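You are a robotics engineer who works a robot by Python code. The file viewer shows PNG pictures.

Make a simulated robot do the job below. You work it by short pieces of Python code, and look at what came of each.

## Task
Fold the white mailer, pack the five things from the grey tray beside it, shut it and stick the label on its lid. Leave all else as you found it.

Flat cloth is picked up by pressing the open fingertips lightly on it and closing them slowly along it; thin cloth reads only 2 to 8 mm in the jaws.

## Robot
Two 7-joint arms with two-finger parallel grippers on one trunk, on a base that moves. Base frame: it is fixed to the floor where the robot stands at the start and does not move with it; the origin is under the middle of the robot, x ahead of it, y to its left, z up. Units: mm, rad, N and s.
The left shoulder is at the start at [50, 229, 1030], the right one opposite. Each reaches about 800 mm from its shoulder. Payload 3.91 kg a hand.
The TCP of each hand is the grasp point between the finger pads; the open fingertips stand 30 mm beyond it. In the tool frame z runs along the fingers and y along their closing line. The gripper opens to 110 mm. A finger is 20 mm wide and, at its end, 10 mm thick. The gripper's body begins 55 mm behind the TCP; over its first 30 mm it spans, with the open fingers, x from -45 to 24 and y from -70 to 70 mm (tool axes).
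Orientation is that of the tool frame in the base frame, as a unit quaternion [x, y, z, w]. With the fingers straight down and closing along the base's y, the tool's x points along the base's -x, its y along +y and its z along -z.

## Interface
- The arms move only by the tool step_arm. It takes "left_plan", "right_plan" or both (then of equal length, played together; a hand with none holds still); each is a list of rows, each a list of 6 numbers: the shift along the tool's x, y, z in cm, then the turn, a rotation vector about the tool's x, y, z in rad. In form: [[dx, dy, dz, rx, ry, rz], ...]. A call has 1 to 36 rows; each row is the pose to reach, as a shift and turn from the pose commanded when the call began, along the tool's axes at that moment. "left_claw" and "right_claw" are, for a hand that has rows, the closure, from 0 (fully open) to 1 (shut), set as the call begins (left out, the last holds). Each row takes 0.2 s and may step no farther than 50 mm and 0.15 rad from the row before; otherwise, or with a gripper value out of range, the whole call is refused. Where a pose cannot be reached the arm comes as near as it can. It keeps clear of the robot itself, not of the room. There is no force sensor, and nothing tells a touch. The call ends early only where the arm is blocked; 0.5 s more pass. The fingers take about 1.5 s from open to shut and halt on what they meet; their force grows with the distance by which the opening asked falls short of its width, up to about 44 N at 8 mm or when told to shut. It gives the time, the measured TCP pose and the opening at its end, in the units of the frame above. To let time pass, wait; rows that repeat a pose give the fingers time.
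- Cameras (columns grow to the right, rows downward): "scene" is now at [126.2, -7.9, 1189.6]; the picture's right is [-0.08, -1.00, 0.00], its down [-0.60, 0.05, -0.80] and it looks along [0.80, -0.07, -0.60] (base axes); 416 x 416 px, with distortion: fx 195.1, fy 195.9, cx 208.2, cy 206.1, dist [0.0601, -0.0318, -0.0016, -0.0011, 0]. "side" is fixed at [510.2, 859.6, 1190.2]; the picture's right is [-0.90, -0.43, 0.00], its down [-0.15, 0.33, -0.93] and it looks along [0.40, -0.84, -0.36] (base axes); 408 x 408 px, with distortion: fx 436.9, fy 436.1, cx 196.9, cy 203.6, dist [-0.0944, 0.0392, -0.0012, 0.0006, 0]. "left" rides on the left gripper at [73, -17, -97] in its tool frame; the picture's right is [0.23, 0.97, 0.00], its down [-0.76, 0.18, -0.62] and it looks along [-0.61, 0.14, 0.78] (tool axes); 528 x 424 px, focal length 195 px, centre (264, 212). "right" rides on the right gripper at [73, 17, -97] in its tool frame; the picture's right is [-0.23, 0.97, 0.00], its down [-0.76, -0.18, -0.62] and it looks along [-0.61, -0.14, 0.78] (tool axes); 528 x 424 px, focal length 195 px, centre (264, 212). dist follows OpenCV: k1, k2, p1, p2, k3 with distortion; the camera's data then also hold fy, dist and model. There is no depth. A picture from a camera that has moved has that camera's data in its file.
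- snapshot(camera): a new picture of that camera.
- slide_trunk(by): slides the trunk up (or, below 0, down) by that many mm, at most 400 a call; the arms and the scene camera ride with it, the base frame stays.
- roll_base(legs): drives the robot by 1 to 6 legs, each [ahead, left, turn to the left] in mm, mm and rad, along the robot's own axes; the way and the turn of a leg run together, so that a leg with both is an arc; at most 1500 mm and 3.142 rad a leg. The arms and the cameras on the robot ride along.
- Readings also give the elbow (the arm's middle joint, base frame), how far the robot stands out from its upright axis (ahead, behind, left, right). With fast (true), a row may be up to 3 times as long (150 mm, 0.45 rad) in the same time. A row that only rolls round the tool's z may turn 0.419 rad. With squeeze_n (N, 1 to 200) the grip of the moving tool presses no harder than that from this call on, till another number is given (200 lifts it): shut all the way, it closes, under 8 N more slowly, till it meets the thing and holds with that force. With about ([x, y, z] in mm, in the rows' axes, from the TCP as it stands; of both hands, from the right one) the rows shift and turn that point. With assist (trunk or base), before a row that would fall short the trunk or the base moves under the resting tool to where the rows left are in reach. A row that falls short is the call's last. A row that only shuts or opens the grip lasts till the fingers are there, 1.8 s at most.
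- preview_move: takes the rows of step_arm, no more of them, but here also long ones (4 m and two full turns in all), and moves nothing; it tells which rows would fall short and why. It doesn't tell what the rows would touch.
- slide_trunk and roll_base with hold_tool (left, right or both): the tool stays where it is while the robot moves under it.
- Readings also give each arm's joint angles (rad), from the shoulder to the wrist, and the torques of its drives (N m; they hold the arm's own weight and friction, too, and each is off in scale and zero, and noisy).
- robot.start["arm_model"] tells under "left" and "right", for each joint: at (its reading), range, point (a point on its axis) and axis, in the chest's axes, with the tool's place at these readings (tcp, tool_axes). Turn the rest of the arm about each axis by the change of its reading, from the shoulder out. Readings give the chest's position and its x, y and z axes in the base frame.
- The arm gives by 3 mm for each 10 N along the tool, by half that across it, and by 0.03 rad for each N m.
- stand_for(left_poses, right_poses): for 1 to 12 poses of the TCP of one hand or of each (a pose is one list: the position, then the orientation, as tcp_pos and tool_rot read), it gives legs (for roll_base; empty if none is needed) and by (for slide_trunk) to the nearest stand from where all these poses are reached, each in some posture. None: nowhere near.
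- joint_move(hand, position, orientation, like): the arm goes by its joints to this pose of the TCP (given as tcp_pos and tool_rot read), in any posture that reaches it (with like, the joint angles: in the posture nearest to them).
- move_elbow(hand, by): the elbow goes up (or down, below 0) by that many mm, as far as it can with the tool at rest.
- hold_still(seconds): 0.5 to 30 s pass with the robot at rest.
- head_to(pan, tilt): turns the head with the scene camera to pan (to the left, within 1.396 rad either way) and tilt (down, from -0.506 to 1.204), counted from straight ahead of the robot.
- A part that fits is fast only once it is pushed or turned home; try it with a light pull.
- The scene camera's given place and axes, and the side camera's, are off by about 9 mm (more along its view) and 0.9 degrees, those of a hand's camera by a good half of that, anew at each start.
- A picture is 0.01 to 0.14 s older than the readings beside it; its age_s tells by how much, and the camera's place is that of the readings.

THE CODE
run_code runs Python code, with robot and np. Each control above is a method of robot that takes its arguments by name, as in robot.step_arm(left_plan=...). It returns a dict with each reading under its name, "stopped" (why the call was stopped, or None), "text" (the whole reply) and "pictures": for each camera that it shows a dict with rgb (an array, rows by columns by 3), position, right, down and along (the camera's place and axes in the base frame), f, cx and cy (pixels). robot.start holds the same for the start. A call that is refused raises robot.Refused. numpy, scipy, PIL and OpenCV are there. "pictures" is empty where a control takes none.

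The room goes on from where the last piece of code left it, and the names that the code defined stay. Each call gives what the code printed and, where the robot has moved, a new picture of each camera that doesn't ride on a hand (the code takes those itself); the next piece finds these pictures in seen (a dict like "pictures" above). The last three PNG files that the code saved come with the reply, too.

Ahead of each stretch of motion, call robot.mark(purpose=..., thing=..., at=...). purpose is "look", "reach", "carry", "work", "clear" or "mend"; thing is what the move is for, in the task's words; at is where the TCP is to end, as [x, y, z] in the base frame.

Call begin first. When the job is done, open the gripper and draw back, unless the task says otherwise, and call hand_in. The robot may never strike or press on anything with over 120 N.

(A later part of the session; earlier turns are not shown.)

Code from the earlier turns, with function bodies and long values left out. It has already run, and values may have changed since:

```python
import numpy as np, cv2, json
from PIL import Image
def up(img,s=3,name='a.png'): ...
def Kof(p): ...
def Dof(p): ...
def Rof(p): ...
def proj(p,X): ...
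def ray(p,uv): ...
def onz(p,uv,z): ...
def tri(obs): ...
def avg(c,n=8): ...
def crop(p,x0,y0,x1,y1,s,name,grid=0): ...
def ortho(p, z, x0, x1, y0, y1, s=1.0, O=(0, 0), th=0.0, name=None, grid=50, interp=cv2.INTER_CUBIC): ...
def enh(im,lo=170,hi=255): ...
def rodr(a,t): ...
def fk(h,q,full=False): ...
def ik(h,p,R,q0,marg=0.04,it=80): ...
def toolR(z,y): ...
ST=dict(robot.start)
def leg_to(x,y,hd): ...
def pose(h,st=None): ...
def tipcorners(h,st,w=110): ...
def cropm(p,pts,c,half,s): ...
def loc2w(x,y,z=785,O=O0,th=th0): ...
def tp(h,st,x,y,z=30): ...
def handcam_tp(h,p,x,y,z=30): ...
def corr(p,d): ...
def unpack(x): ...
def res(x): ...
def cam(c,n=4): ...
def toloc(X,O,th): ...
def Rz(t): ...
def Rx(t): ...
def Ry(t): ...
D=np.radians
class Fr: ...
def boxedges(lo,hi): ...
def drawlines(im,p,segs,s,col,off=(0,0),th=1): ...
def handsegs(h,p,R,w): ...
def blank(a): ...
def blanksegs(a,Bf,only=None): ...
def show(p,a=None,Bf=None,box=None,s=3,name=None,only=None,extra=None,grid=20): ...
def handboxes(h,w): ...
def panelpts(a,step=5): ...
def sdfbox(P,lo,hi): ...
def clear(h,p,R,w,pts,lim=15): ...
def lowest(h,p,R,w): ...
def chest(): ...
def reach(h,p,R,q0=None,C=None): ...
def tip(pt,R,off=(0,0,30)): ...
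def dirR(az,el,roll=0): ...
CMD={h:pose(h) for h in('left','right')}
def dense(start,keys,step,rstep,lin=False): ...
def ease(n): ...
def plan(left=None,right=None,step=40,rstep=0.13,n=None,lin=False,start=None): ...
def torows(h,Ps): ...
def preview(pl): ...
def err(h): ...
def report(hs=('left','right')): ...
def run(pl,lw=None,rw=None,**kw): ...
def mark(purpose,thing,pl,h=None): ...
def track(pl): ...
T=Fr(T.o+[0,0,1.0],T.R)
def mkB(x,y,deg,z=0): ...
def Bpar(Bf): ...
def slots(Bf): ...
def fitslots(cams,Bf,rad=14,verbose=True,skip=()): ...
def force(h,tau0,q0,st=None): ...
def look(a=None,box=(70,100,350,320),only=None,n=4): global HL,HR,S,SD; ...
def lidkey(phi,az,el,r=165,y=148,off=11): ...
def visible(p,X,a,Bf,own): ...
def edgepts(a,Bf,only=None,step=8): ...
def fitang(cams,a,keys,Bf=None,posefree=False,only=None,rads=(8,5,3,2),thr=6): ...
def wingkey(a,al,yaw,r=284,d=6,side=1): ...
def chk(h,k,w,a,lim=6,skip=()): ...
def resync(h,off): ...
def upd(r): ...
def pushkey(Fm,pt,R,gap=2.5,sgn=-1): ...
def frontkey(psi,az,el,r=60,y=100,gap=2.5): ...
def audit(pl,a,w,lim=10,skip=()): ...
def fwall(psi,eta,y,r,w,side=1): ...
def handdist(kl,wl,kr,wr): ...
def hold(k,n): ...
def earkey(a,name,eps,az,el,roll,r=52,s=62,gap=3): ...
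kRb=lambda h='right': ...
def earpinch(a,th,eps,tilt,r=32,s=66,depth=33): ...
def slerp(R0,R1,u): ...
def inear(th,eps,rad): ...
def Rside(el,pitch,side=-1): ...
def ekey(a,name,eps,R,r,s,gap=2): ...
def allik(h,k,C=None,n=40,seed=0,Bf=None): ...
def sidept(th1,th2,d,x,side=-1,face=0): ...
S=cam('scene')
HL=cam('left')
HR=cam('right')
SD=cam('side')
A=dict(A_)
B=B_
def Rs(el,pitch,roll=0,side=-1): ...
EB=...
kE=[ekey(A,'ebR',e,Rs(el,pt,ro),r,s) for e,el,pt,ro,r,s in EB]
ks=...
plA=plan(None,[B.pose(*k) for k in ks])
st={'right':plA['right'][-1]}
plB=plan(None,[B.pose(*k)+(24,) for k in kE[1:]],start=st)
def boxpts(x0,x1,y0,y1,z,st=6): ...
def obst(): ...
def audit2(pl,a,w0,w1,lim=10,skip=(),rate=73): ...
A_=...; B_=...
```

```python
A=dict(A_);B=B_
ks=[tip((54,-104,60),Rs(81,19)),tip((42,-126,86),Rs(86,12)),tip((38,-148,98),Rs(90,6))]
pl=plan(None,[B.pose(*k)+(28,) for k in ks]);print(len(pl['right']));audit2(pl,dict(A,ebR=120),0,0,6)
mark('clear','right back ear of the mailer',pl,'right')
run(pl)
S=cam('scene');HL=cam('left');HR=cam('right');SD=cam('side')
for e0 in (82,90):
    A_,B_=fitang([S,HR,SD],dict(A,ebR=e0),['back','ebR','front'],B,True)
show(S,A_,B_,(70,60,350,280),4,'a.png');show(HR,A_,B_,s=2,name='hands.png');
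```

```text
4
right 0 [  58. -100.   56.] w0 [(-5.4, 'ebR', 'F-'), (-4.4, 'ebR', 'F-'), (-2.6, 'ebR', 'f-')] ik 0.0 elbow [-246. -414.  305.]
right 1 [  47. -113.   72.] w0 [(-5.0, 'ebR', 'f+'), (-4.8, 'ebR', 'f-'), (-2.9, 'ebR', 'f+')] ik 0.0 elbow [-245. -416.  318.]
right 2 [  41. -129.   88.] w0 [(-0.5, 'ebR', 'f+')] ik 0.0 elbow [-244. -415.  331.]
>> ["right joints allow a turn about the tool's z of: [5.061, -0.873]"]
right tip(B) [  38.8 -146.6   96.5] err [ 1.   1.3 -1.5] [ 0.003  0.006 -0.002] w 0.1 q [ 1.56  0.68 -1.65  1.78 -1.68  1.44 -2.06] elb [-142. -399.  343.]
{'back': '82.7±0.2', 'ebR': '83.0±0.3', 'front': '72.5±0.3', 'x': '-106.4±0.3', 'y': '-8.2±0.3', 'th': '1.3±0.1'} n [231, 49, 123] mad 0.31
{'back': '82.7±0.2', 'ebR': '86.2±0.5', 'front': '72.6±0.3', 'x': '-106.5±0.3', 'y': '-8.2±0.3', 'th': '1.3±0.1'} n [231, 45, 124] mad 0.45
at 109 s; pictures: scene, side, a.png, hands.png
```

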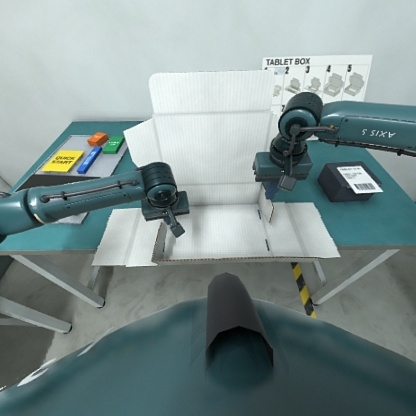

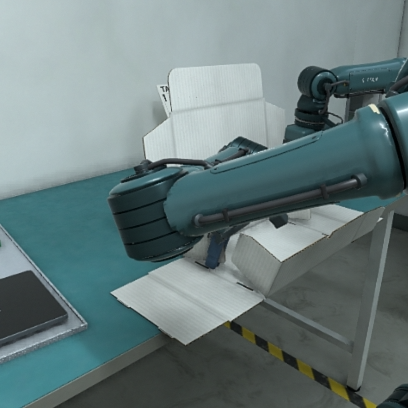

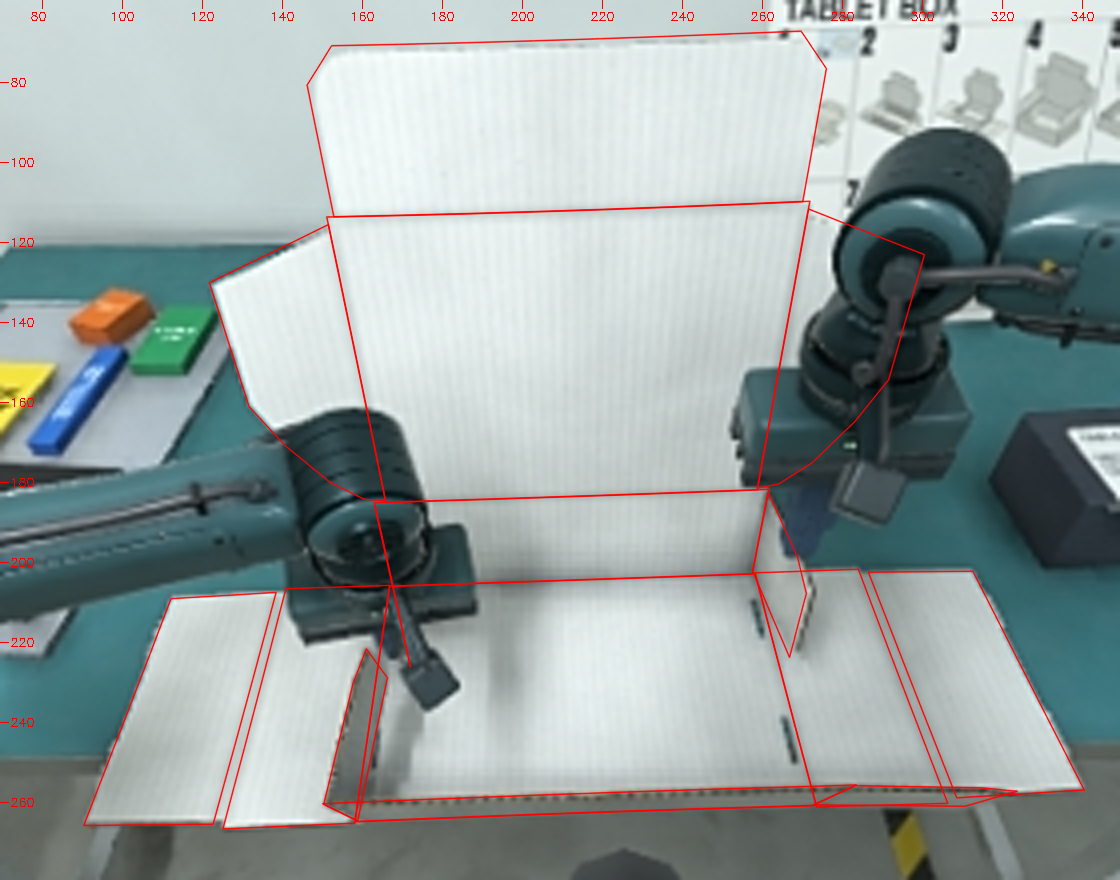

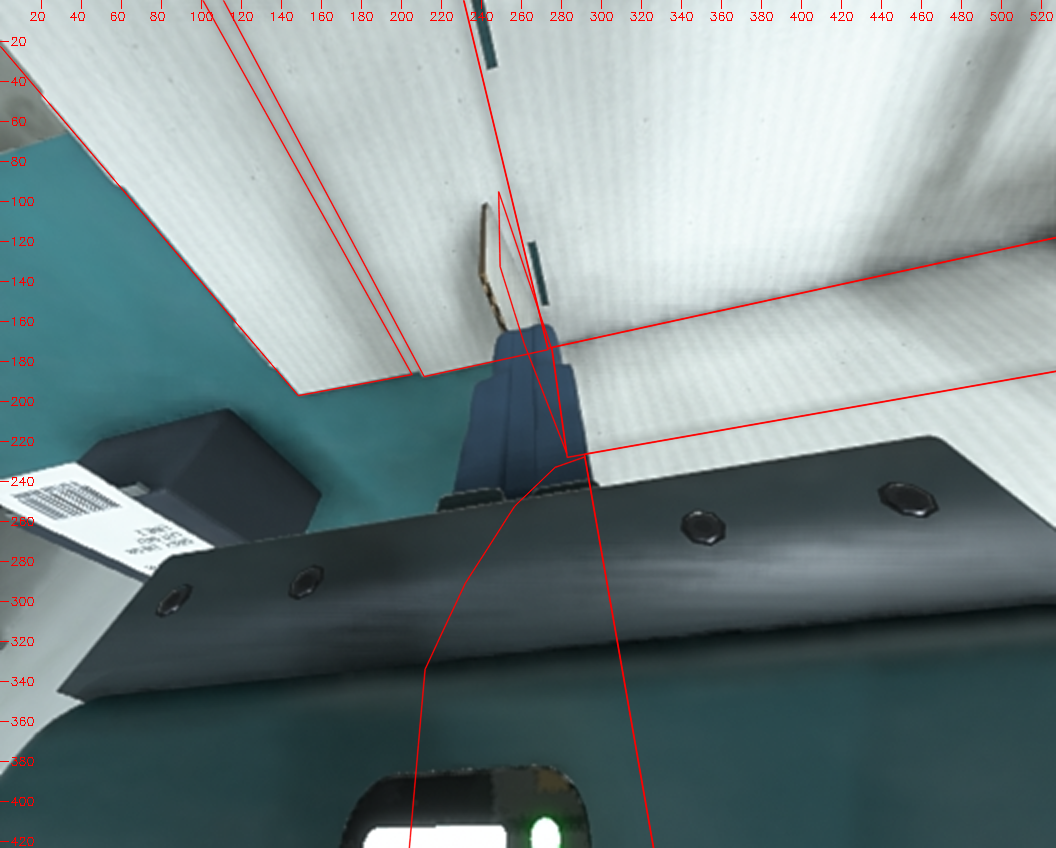

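```python
A_,B_=fitang([S,HR],dict(A,ebR=80),['ebR'],B,False,only=['ebR'],rads=(3,2,1.5))
show(HR,A_,B,(200,80,320,200),8,'hands.png',grid=10);show(S,A_,B,(245,175,290,230),16,'a.png',grid=5)
print(blank(A_)['ebR'][0].round(1))
```

```text
{'ebR': '81.7±0.2'} n [19, 12] mad 0.28
[[  99.4 -145.5    3. ]
 [   6.6 -159.1   14.7]
 [  14.4 -159.1   76.2]
 [  40.3 -155.5   84. ]
 [ 109.1 -145.5   79.4]]
at 109 s; pictures: hands.png, a.png
```

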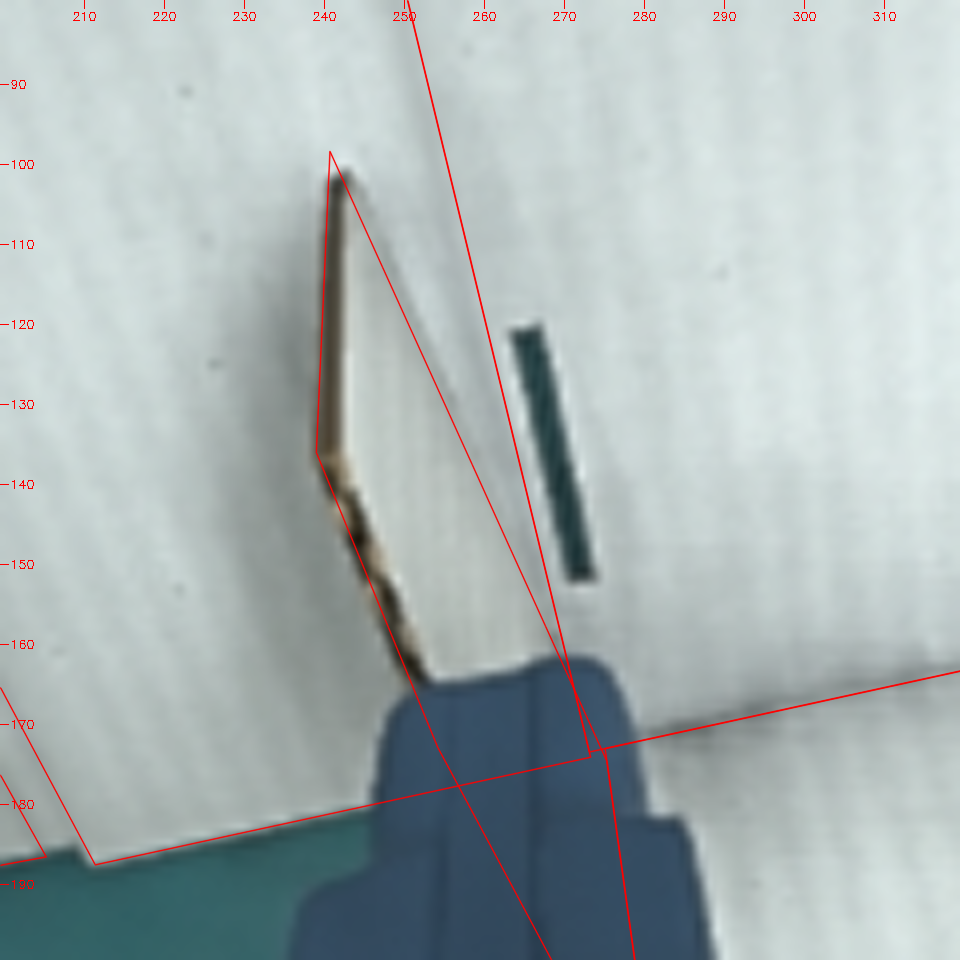

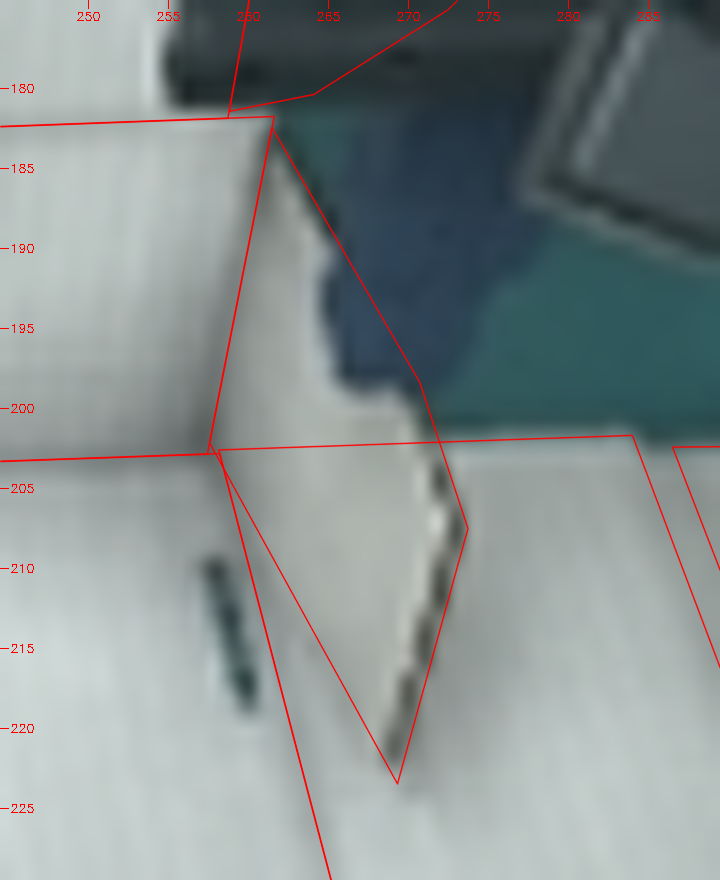

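```python
A=dict(A_)
R6=Rs(90,4)
plR=plan(None,[B.pose(*tip((41,-154.5,88),R6))+(12,),B.pose(*tip((37,-154.5,82),R6))+(6,),B.pose(*tip((33,-154.5,76.5),R6))+(6,)],lin=True)
n=len(plR['right']);pl={'right':plR['right'],'left':hold(CMD['left'],n)};print(n)
mark('work','back wall of the mailer',pl,'right')
run(pl,lw=0,squeeze_n=2)
S=cam('scene');HL=cam('left');HR=cam('right');SD=cam('side')
for b0 in (84,88):
    A_,B_=fitang([S,HR,SD],dict(A,back=b0),['back','ebR','front'],B,True)
show(S,A_,B_,(70,60,350,280),4,'a.png');Image.fromarray(np.vstack([show(HL,A_,B_,s=2),show(HR,A_,B_,s=2)])).save('hands.png');show(SD,A_,B_,(100,50,320,350),4,'side.png');
```

```text
4
>> ["left joints allow a turn about the tool's z of: [4.887, -2.443]", "right joints allow a turn about the tool's z of: [5.061, -0.873]"]
right tip(B) [  37.2 -152.6   83.3] err [3.7 1.8 6.8] [ 0.005 -0.015 -0.   ] w 0.1 q [ 1.53  0.69 -1.66  1.76 -1.69  1.42 -2.08] elb [-145. -404.  336.]
left tip(B) [ 37.9 130.7   3.2] err [-0.6 -1.4  7.7] [ 0.007 -0.006 -0.002] w 2.7 q [ 1.13  0.59 -1.46  1.84  0.89 -1.52  1.47] elb [-131.  393.  234.]
{'back': '83.4±0.2', 'ebR': '83.2±0.3', 'front': '72.3±0.3', 'x': '-106.3±0.3', 'y': '-8.3±0.3', 'th': '1.3±0.1'} n [219, 44, 118] mad 0.35
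{'back': '83.3±0.2', 'ebR': '83.2±0.3', 'front': '72.3±0.3', 'x': '-106.3±0.3', 'y': '-8.3±0.3', 'th': '1.3±0.1'} n [219, 44, 118] mad 0.37
at 110 s; pictures: scene, side, a.png, hands.png, side.png
```

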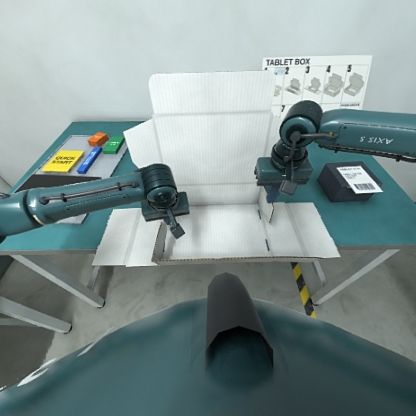

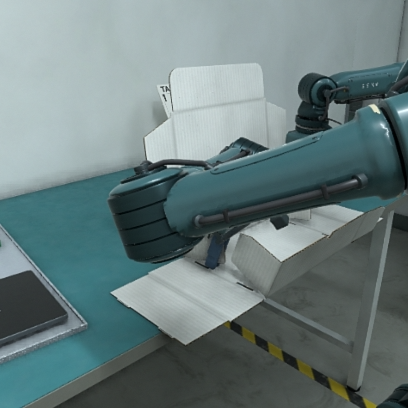

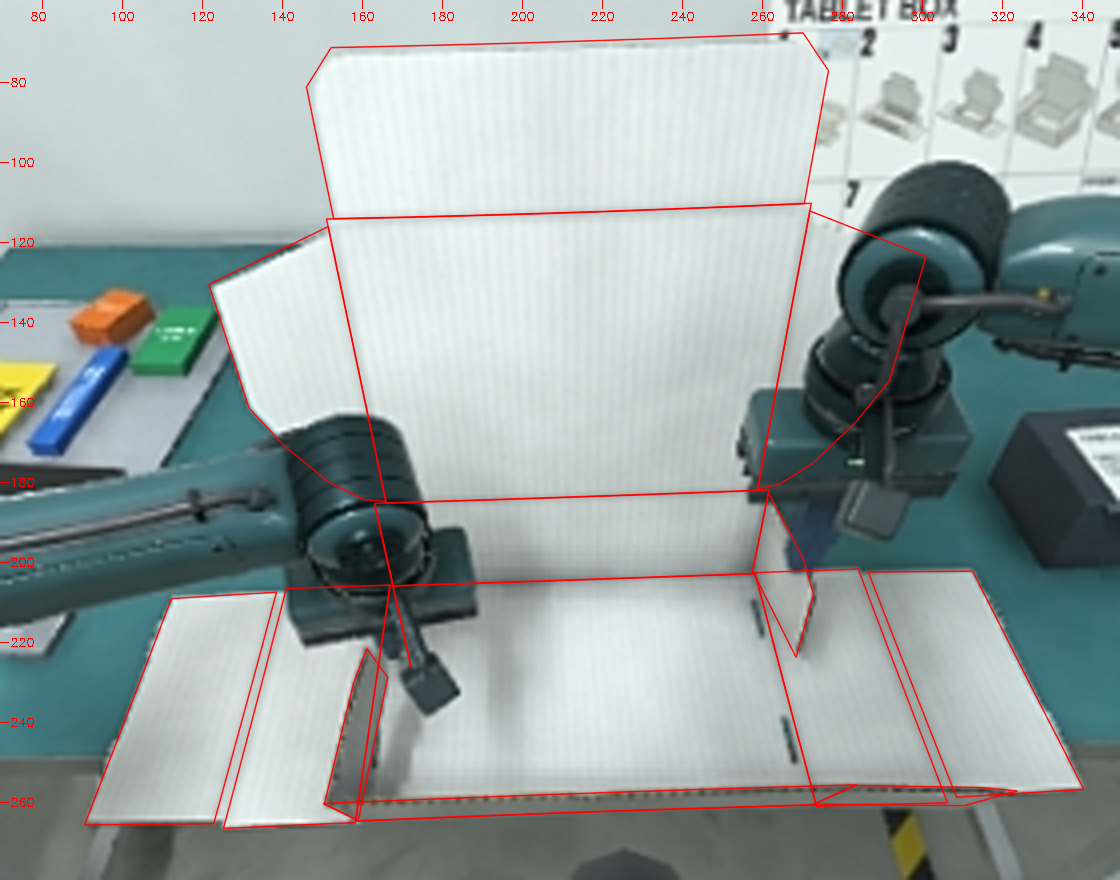

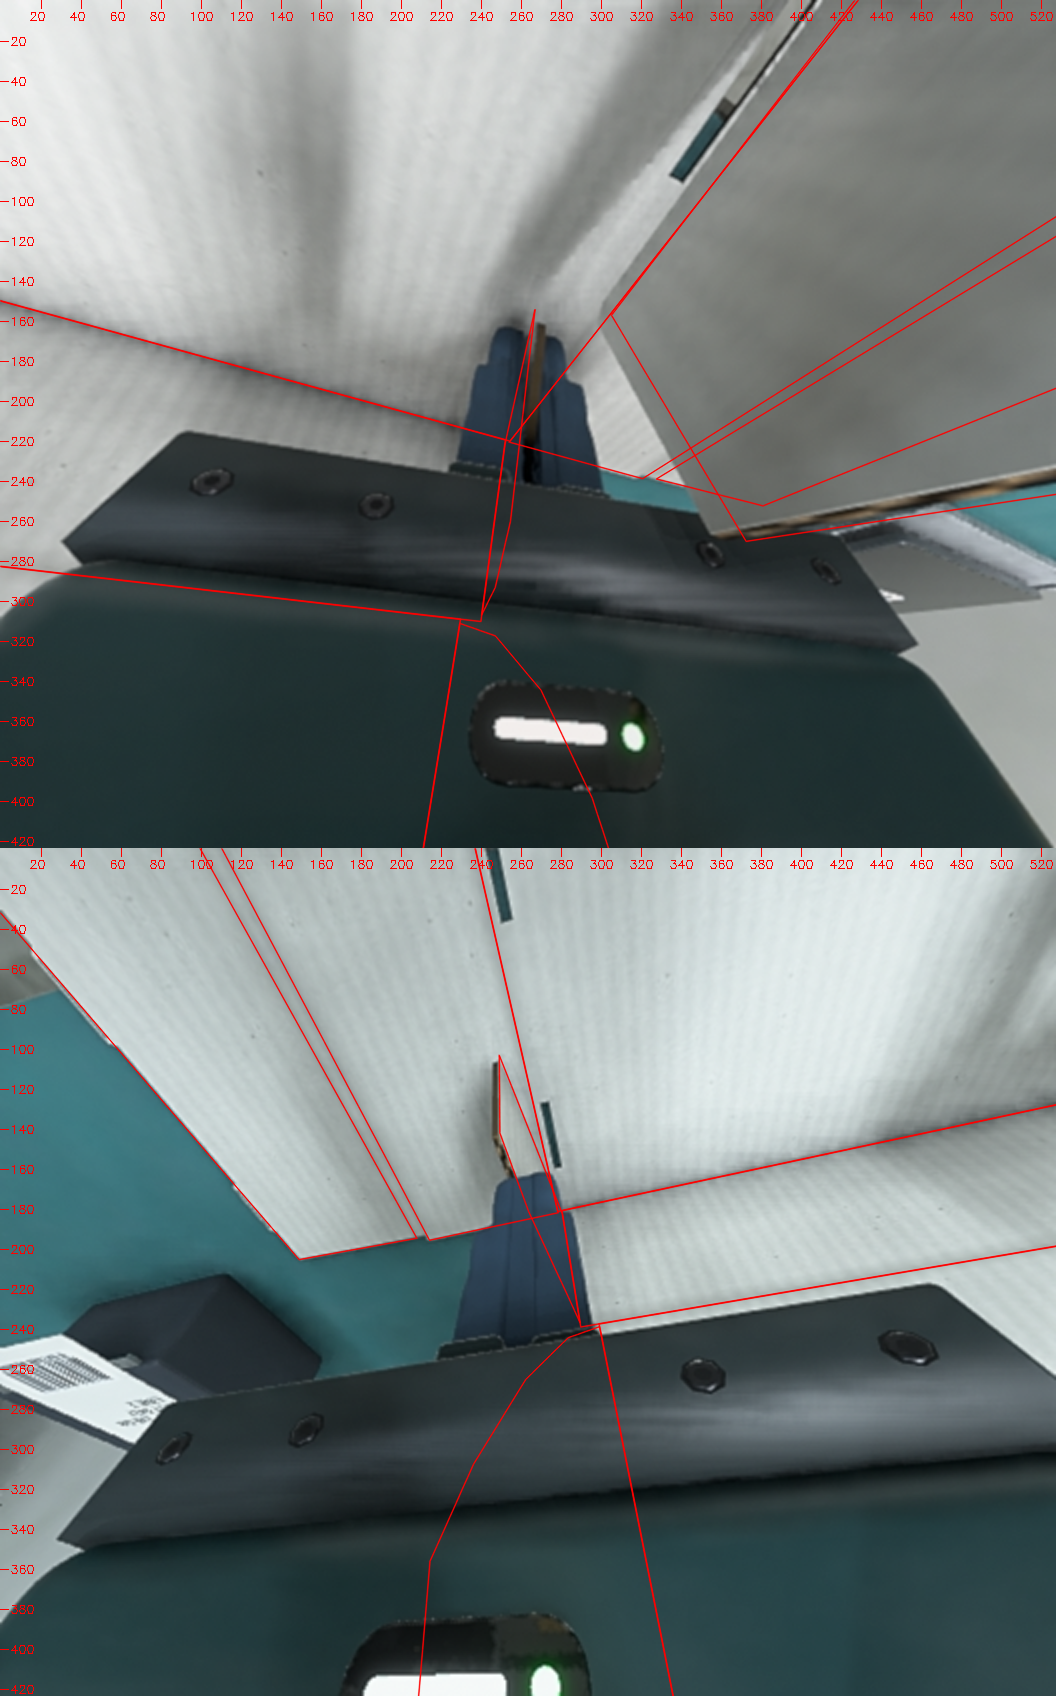

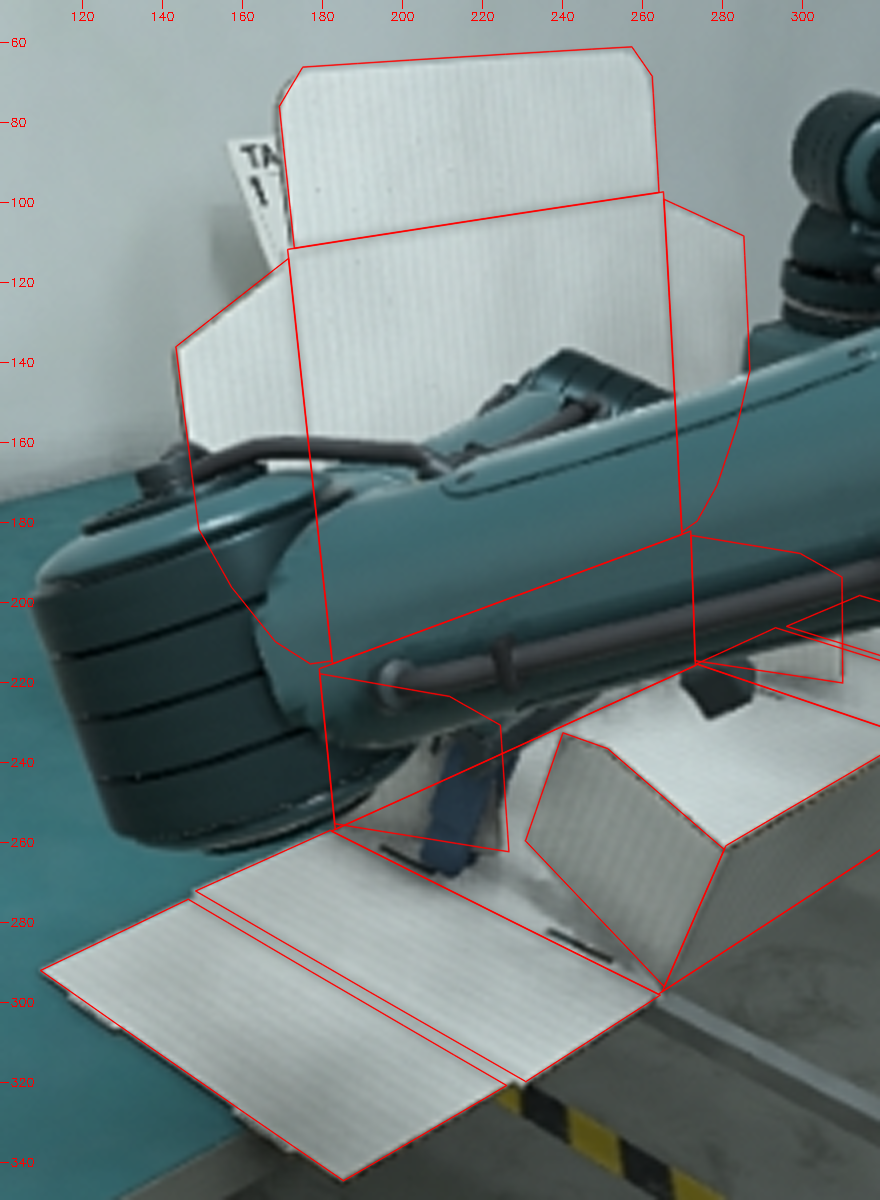

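```python
k=B.pose(*tip((31.5,-153.5,78.3),R6))
pl={'right':hold(k,2),'left':hold(CMD['left'],2)}
mark('work','back wall of the mailer',pl,'right')
run(pl,lw=7,squeeze_n=200)
S=cam('scene');HL=cam('left');HR=cam('right');SD=cam('side')
for b0 in (86,89):
    A_,B_=fitang([S,HR,SD],dict(A,back=b0),['back','ebR','front'],B,True)
show(S,A_,B_,(70,60,350,280),4,'a.png');Image.fromarray(np.vstack([show(HL,A_,B_,s=2),show(HR,A_,B_,s=2)])).save('hands.png');show(SD,A_,B_,(100,50,320,350),4,'side.png');
```

```text
>> ["left joints allow a turn about the tool's z of: [4.887, -2.443]", "right joints allow a turn about the tool's z of: [5.061, -0.873]"]
right tip(B) [  30.8 -153.6   78.5] err [-0.6 -0.2  0.2] [ 0.003  0.005 -0.004] w 0.1 q [ 1.53  0.69 -1.67  1.77 -1.68  1.42 -2.07] elb [-146. -402.  333.]
left tip(B) [ 37.1 132.1   3.1] err [-1.4  0.3  7.6] [-0.004 -0.007  0.002] w 8.0 q [ 1.13  0.6  -1.46  1.84  0.89 -1.52  1.48] elb [-133.  395.  233.]
{'back': '87.6±0.2', 'ebR': '82.4±0.3', 'front': '72.5±0.3', 'x': '-106.3±0.3', 'y': '-8.1±0.3', 'th': '1.3±0.1'} n [224, 44, 114] mad 0.41
{'back': '87.6±0.2', 'ebR': '82.5±0.3', 'front': '72.5±0.3', 'x': '-106.3±0.3', 'y': '-8.1±0.3', 'th': '1.3±0.1'} n [224, 44, 114] mad 0.41
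at 111 s; pictures: scene, side, a.png, hands.png, side.png
```

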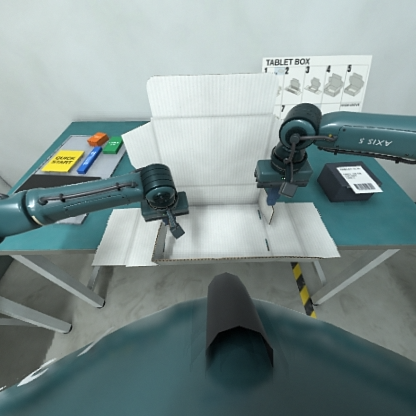

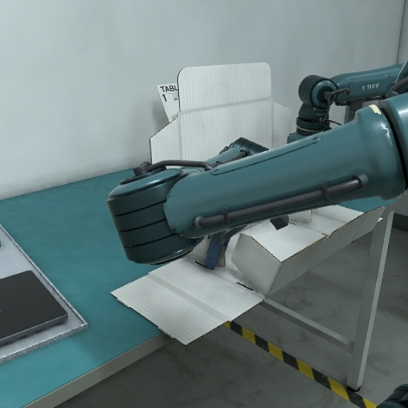

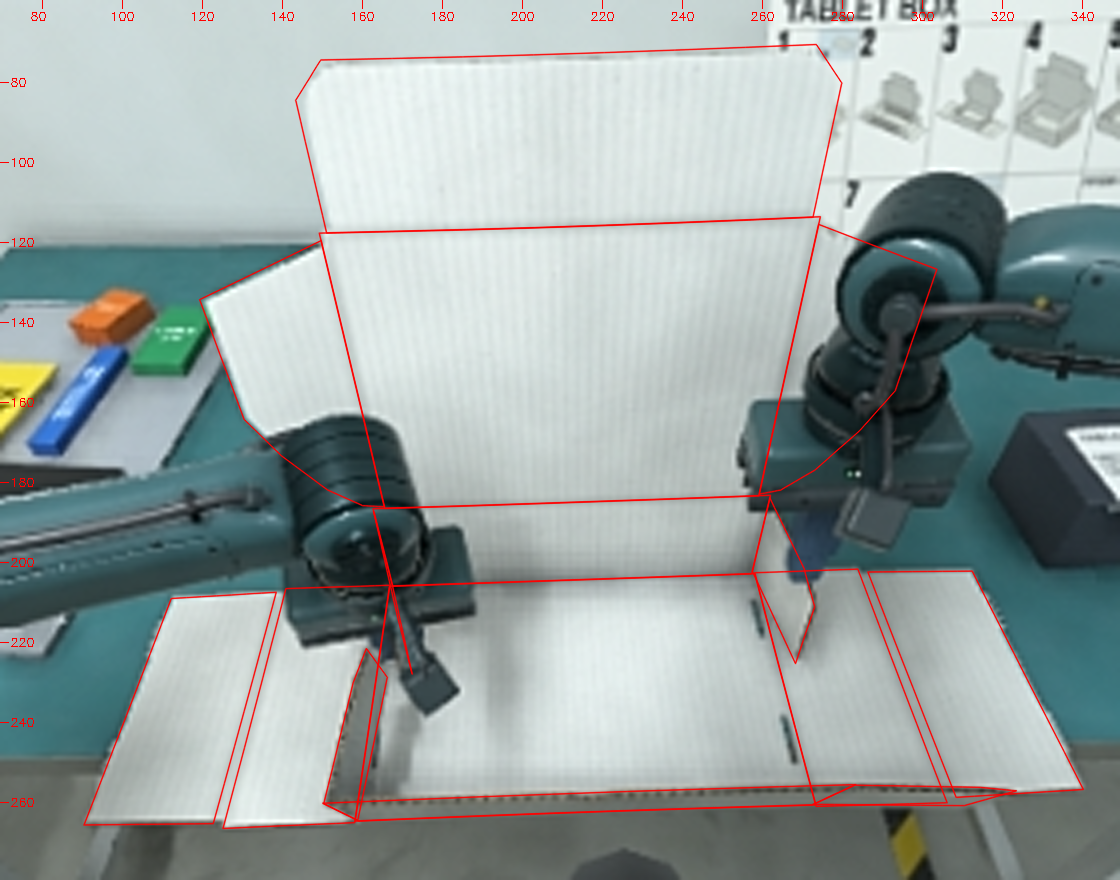

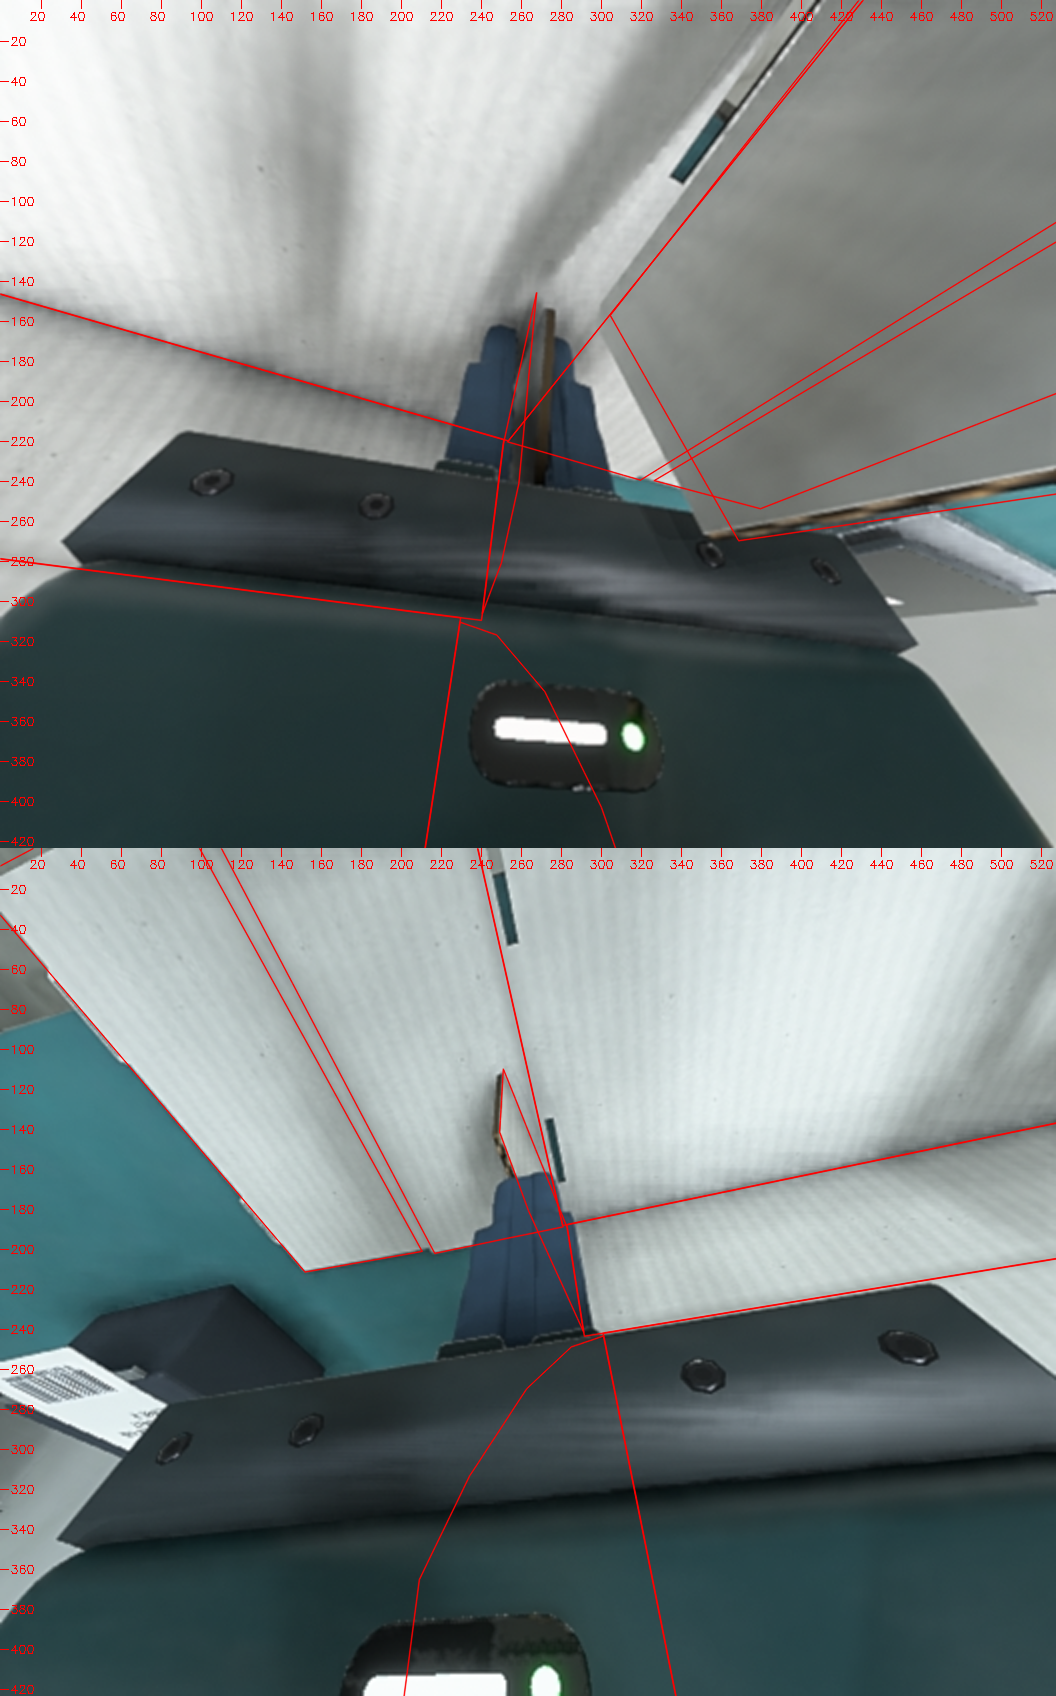

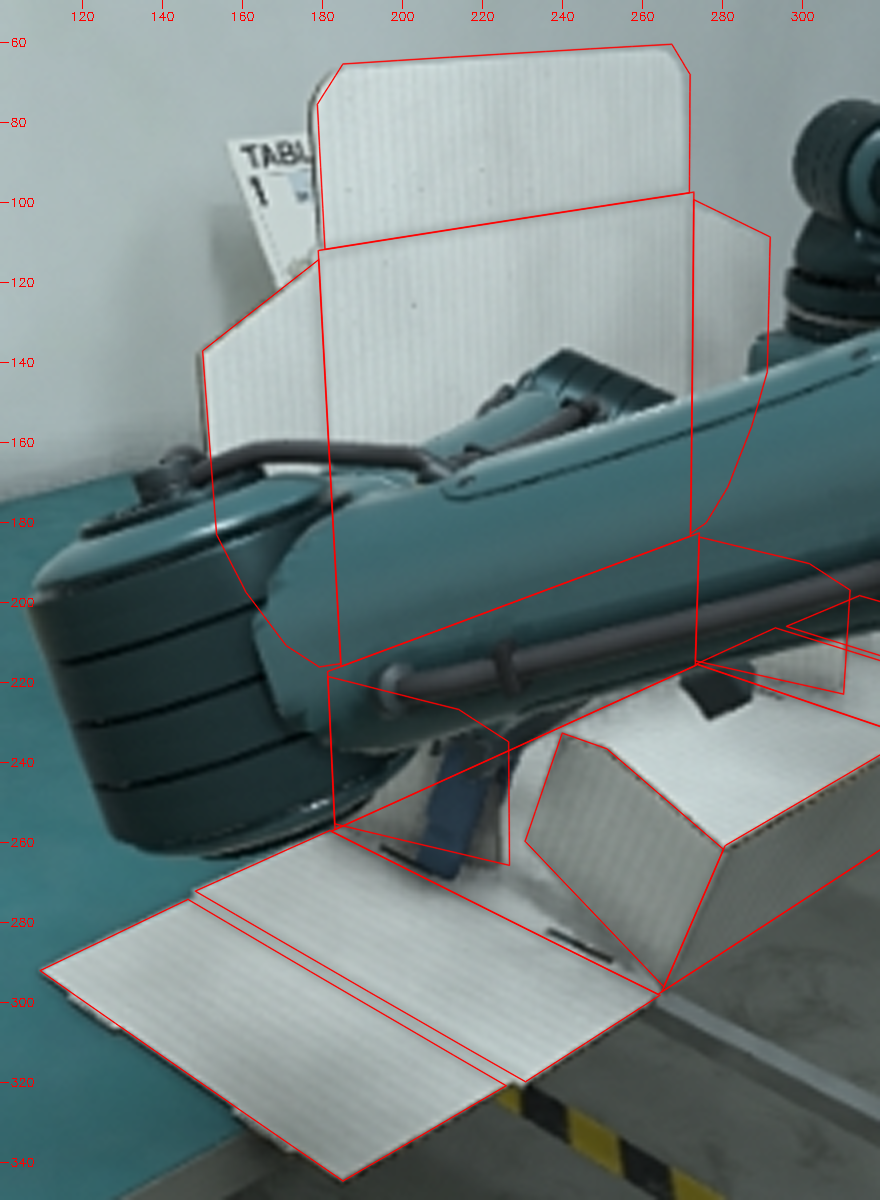

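```python
A=dict(A_);B=B_
k=B.pose(*tip((30.3,-153.5,77.4),R6))
pl={'right':hold(k,1),'left':hold(CMD['left'],1)}
run(pl,lw=0)
kLb=kRb('left');A['back']=88.3;A['ebL']=102
EF=[(-8,48,16,16,46,78),(18,52,16,12,44,74),(48,58,14,8,40,68),(85,64,12,4,36,64),(120,68,10,0,34,62),(145,70,8,0,32,62),(159,70,8,0,31,62)]
kE=[ekey(A,'efR',e,Rs(el,pt,ro),r,s) for e,el,pt,ro,r,s in EF]
for (e,*_),k in zip(EF,kE):print(e,(k[0]+30*k[1][:,2]).round(),chk('right',k,0,dict(A,efR=max(e,0)),15)[1])
ks=[tip((22,-158,96),Rs(86,4,1)),tip((-50,-200,104),Rs(64,8,8)),tip((-128,-236,94),Rs(48,12,14)),tip((-152,-234,66),Rs(46,14,16)),kE[0]]
plA=plan(None,[B.pose(*k) for k in ks]);audit2(plA,A,0,0,12)
st={'right':plA['right'][-1]}
plB=plan(None,[B.pose(*k)+(24,) for k in kE[1:]],start=st);print(len(plA['right']),len(plB['right']))
preview({'right':plA['right']+plB['right']})
```

```text
>> ["left joints allow a turn about the tool's z of: [4.887, -2.443]", "right joints allow a turn about the tool's z of: [5.061, -0.873]"]
right tip(B) [  30.5 -153.9   78.3] err [ 0.2 -0.5  0.9] [ 0.005 -0.    -0.002] w 0.1 q [ 1.53  0.69 -1.67  1.77 -1.69  1.42 -2.07] elb [-147. -402.  333.]
left tip(B) [ 36.6 130.3   3.9] err [-1.7 -1.4  8.4] [-0.004 -0.008  0.006] w 2.3 q [ 1.13  0.59 -1.46  1.84  0.88 -1.52  1.48] elb [-134.  395.  234.]
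-8 [-137. -221.   36.] [(11.3, 'efR', 'F+'), (12.3, 'efR', 'f+')]
18 [-105. -221.   44.] [(2.7, 'efR', 'f+'), (4.7, 'efR', 'F+'), (8.2, 'efR', 'f-'), (13.4, 'efR', 'F-')]
48 [ -72. -202.   50.] [(2.6, 'efR', 'f+'), (7.6, 'efR', 'F+'), (10.5, 'efR', 'f-')]
85 [ -50. -163.   53.] [(2.5, 'efR', 'f+'), (8.1, 'efR', 'F+'), (11.3, 'efR', 'f-')]
120 [ -51. -127.   51.] [(2.2, 'efR', 'f+'), (7.7, 'efR', 'F+'), (9.5, 'efR', 'f-')]
145 [ -63. -103.   45.] [(2.9, 'efR', 'f+'), (7.0, 'efR', 'f-'), (7.8, 'efR', 'F+'), (14.8, 'efR', 'F-')]
159 [-75. -93.  40.] [(2.7, 'efR', 'f+'), (4.9, 'efR', 'f-'), (7.5, 'efR', 'F+'), (11.1, 'efR', 'F-')]
right 0 [  24. -157.   94.] w0 [(8.2, 'ebR', 'f+'), (8.2, 'ebR', 'f-')] ik 0.0 elbow [-254. -430.  337.]
right 9 [-137. -221.   36.] w0 [(8.4, 'efR', 'F+'), (9.7, 'efR', 'f+')] ik 0.0 elbow [-496. -544.  341.]
10 10
preview 20 rows: every row is in reach
at 112 s; pictures: scene, side
```

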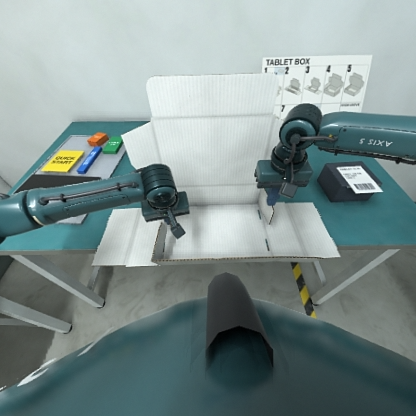

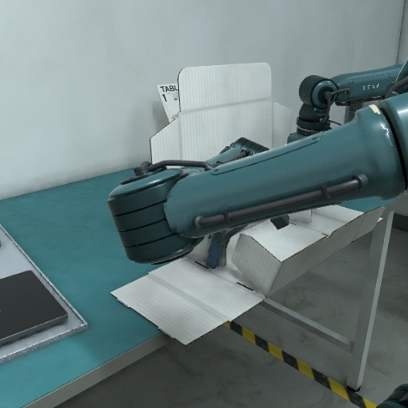

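```python
mark('reach','right front ear of the mailer',plA,'right')
run(plA)
mark('work','right front ear of the mailer',plB,'right')
run(plB)
report(['left'])
look(dict(A,efR=155,front=70))
for f0,e0 in ((72,158),(66,152)):
    A_,B_=fitang([S,HR,SD],dict(A,efR=e0,front=f0),['back','ebR','front','efR'],B,True)
```

```text
>> ["right joints allow a turn about the tool's z of: [5.585, -0.349]"]
right tip(B) [-137.4 -220.    34.7] err [ 0.   0.6 -1.4] [0.002 0.004 0.002] w 0.1 q [ 1.06  1.63 -1.72  2.29 -1.29  0.44 -2.57] elb [-399. -527.  343.]
>> ["right joints allow a turn about the tool's z of: [5.411, -1.222]"]
right tip(B) [-73.1 -92.3  41.4] err [1.8 0.2 1.3] [ 0.003 -0.002  0.003] w 0.1 q [ 1.32  0.89 -1.67  2.2  -1.94  1.05 -1.78] elb [-195. -449.  293.]
left tip(B) [ 36.6 130.3   3.8] err [-1.7 -1.4  8.3] [-0.004 -0.008  0.006] w 2.2 q [ 1.12  0.59 -1.46  1.84  0.88 -1.51  1.49] elb [-135.  395.  232.]
{'back': '88.4±0.2', 'ebR': '83.2±2.4', 'front': '71.8±0.1', 'efR': '158.0±0.2', 'x': '-106.3±0.2', 'y': '-8.0±0.3', 'th': '1.3±0.0'} n [213, 74, 122] mad 0.42
{'back': '88.3±0.2', 'ebR': '83.5±2.4', 'front': '70.7±0.2', 'efR': '156.3±0.3', 'x': '-106.2±0.2', 'y': '-8.2±0.3', 'th': '1.3±0.0'} n [215, 67, 123] mad 0.53
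at 117 s; pictures: scene, side, a.png, hands.png, side.png
```

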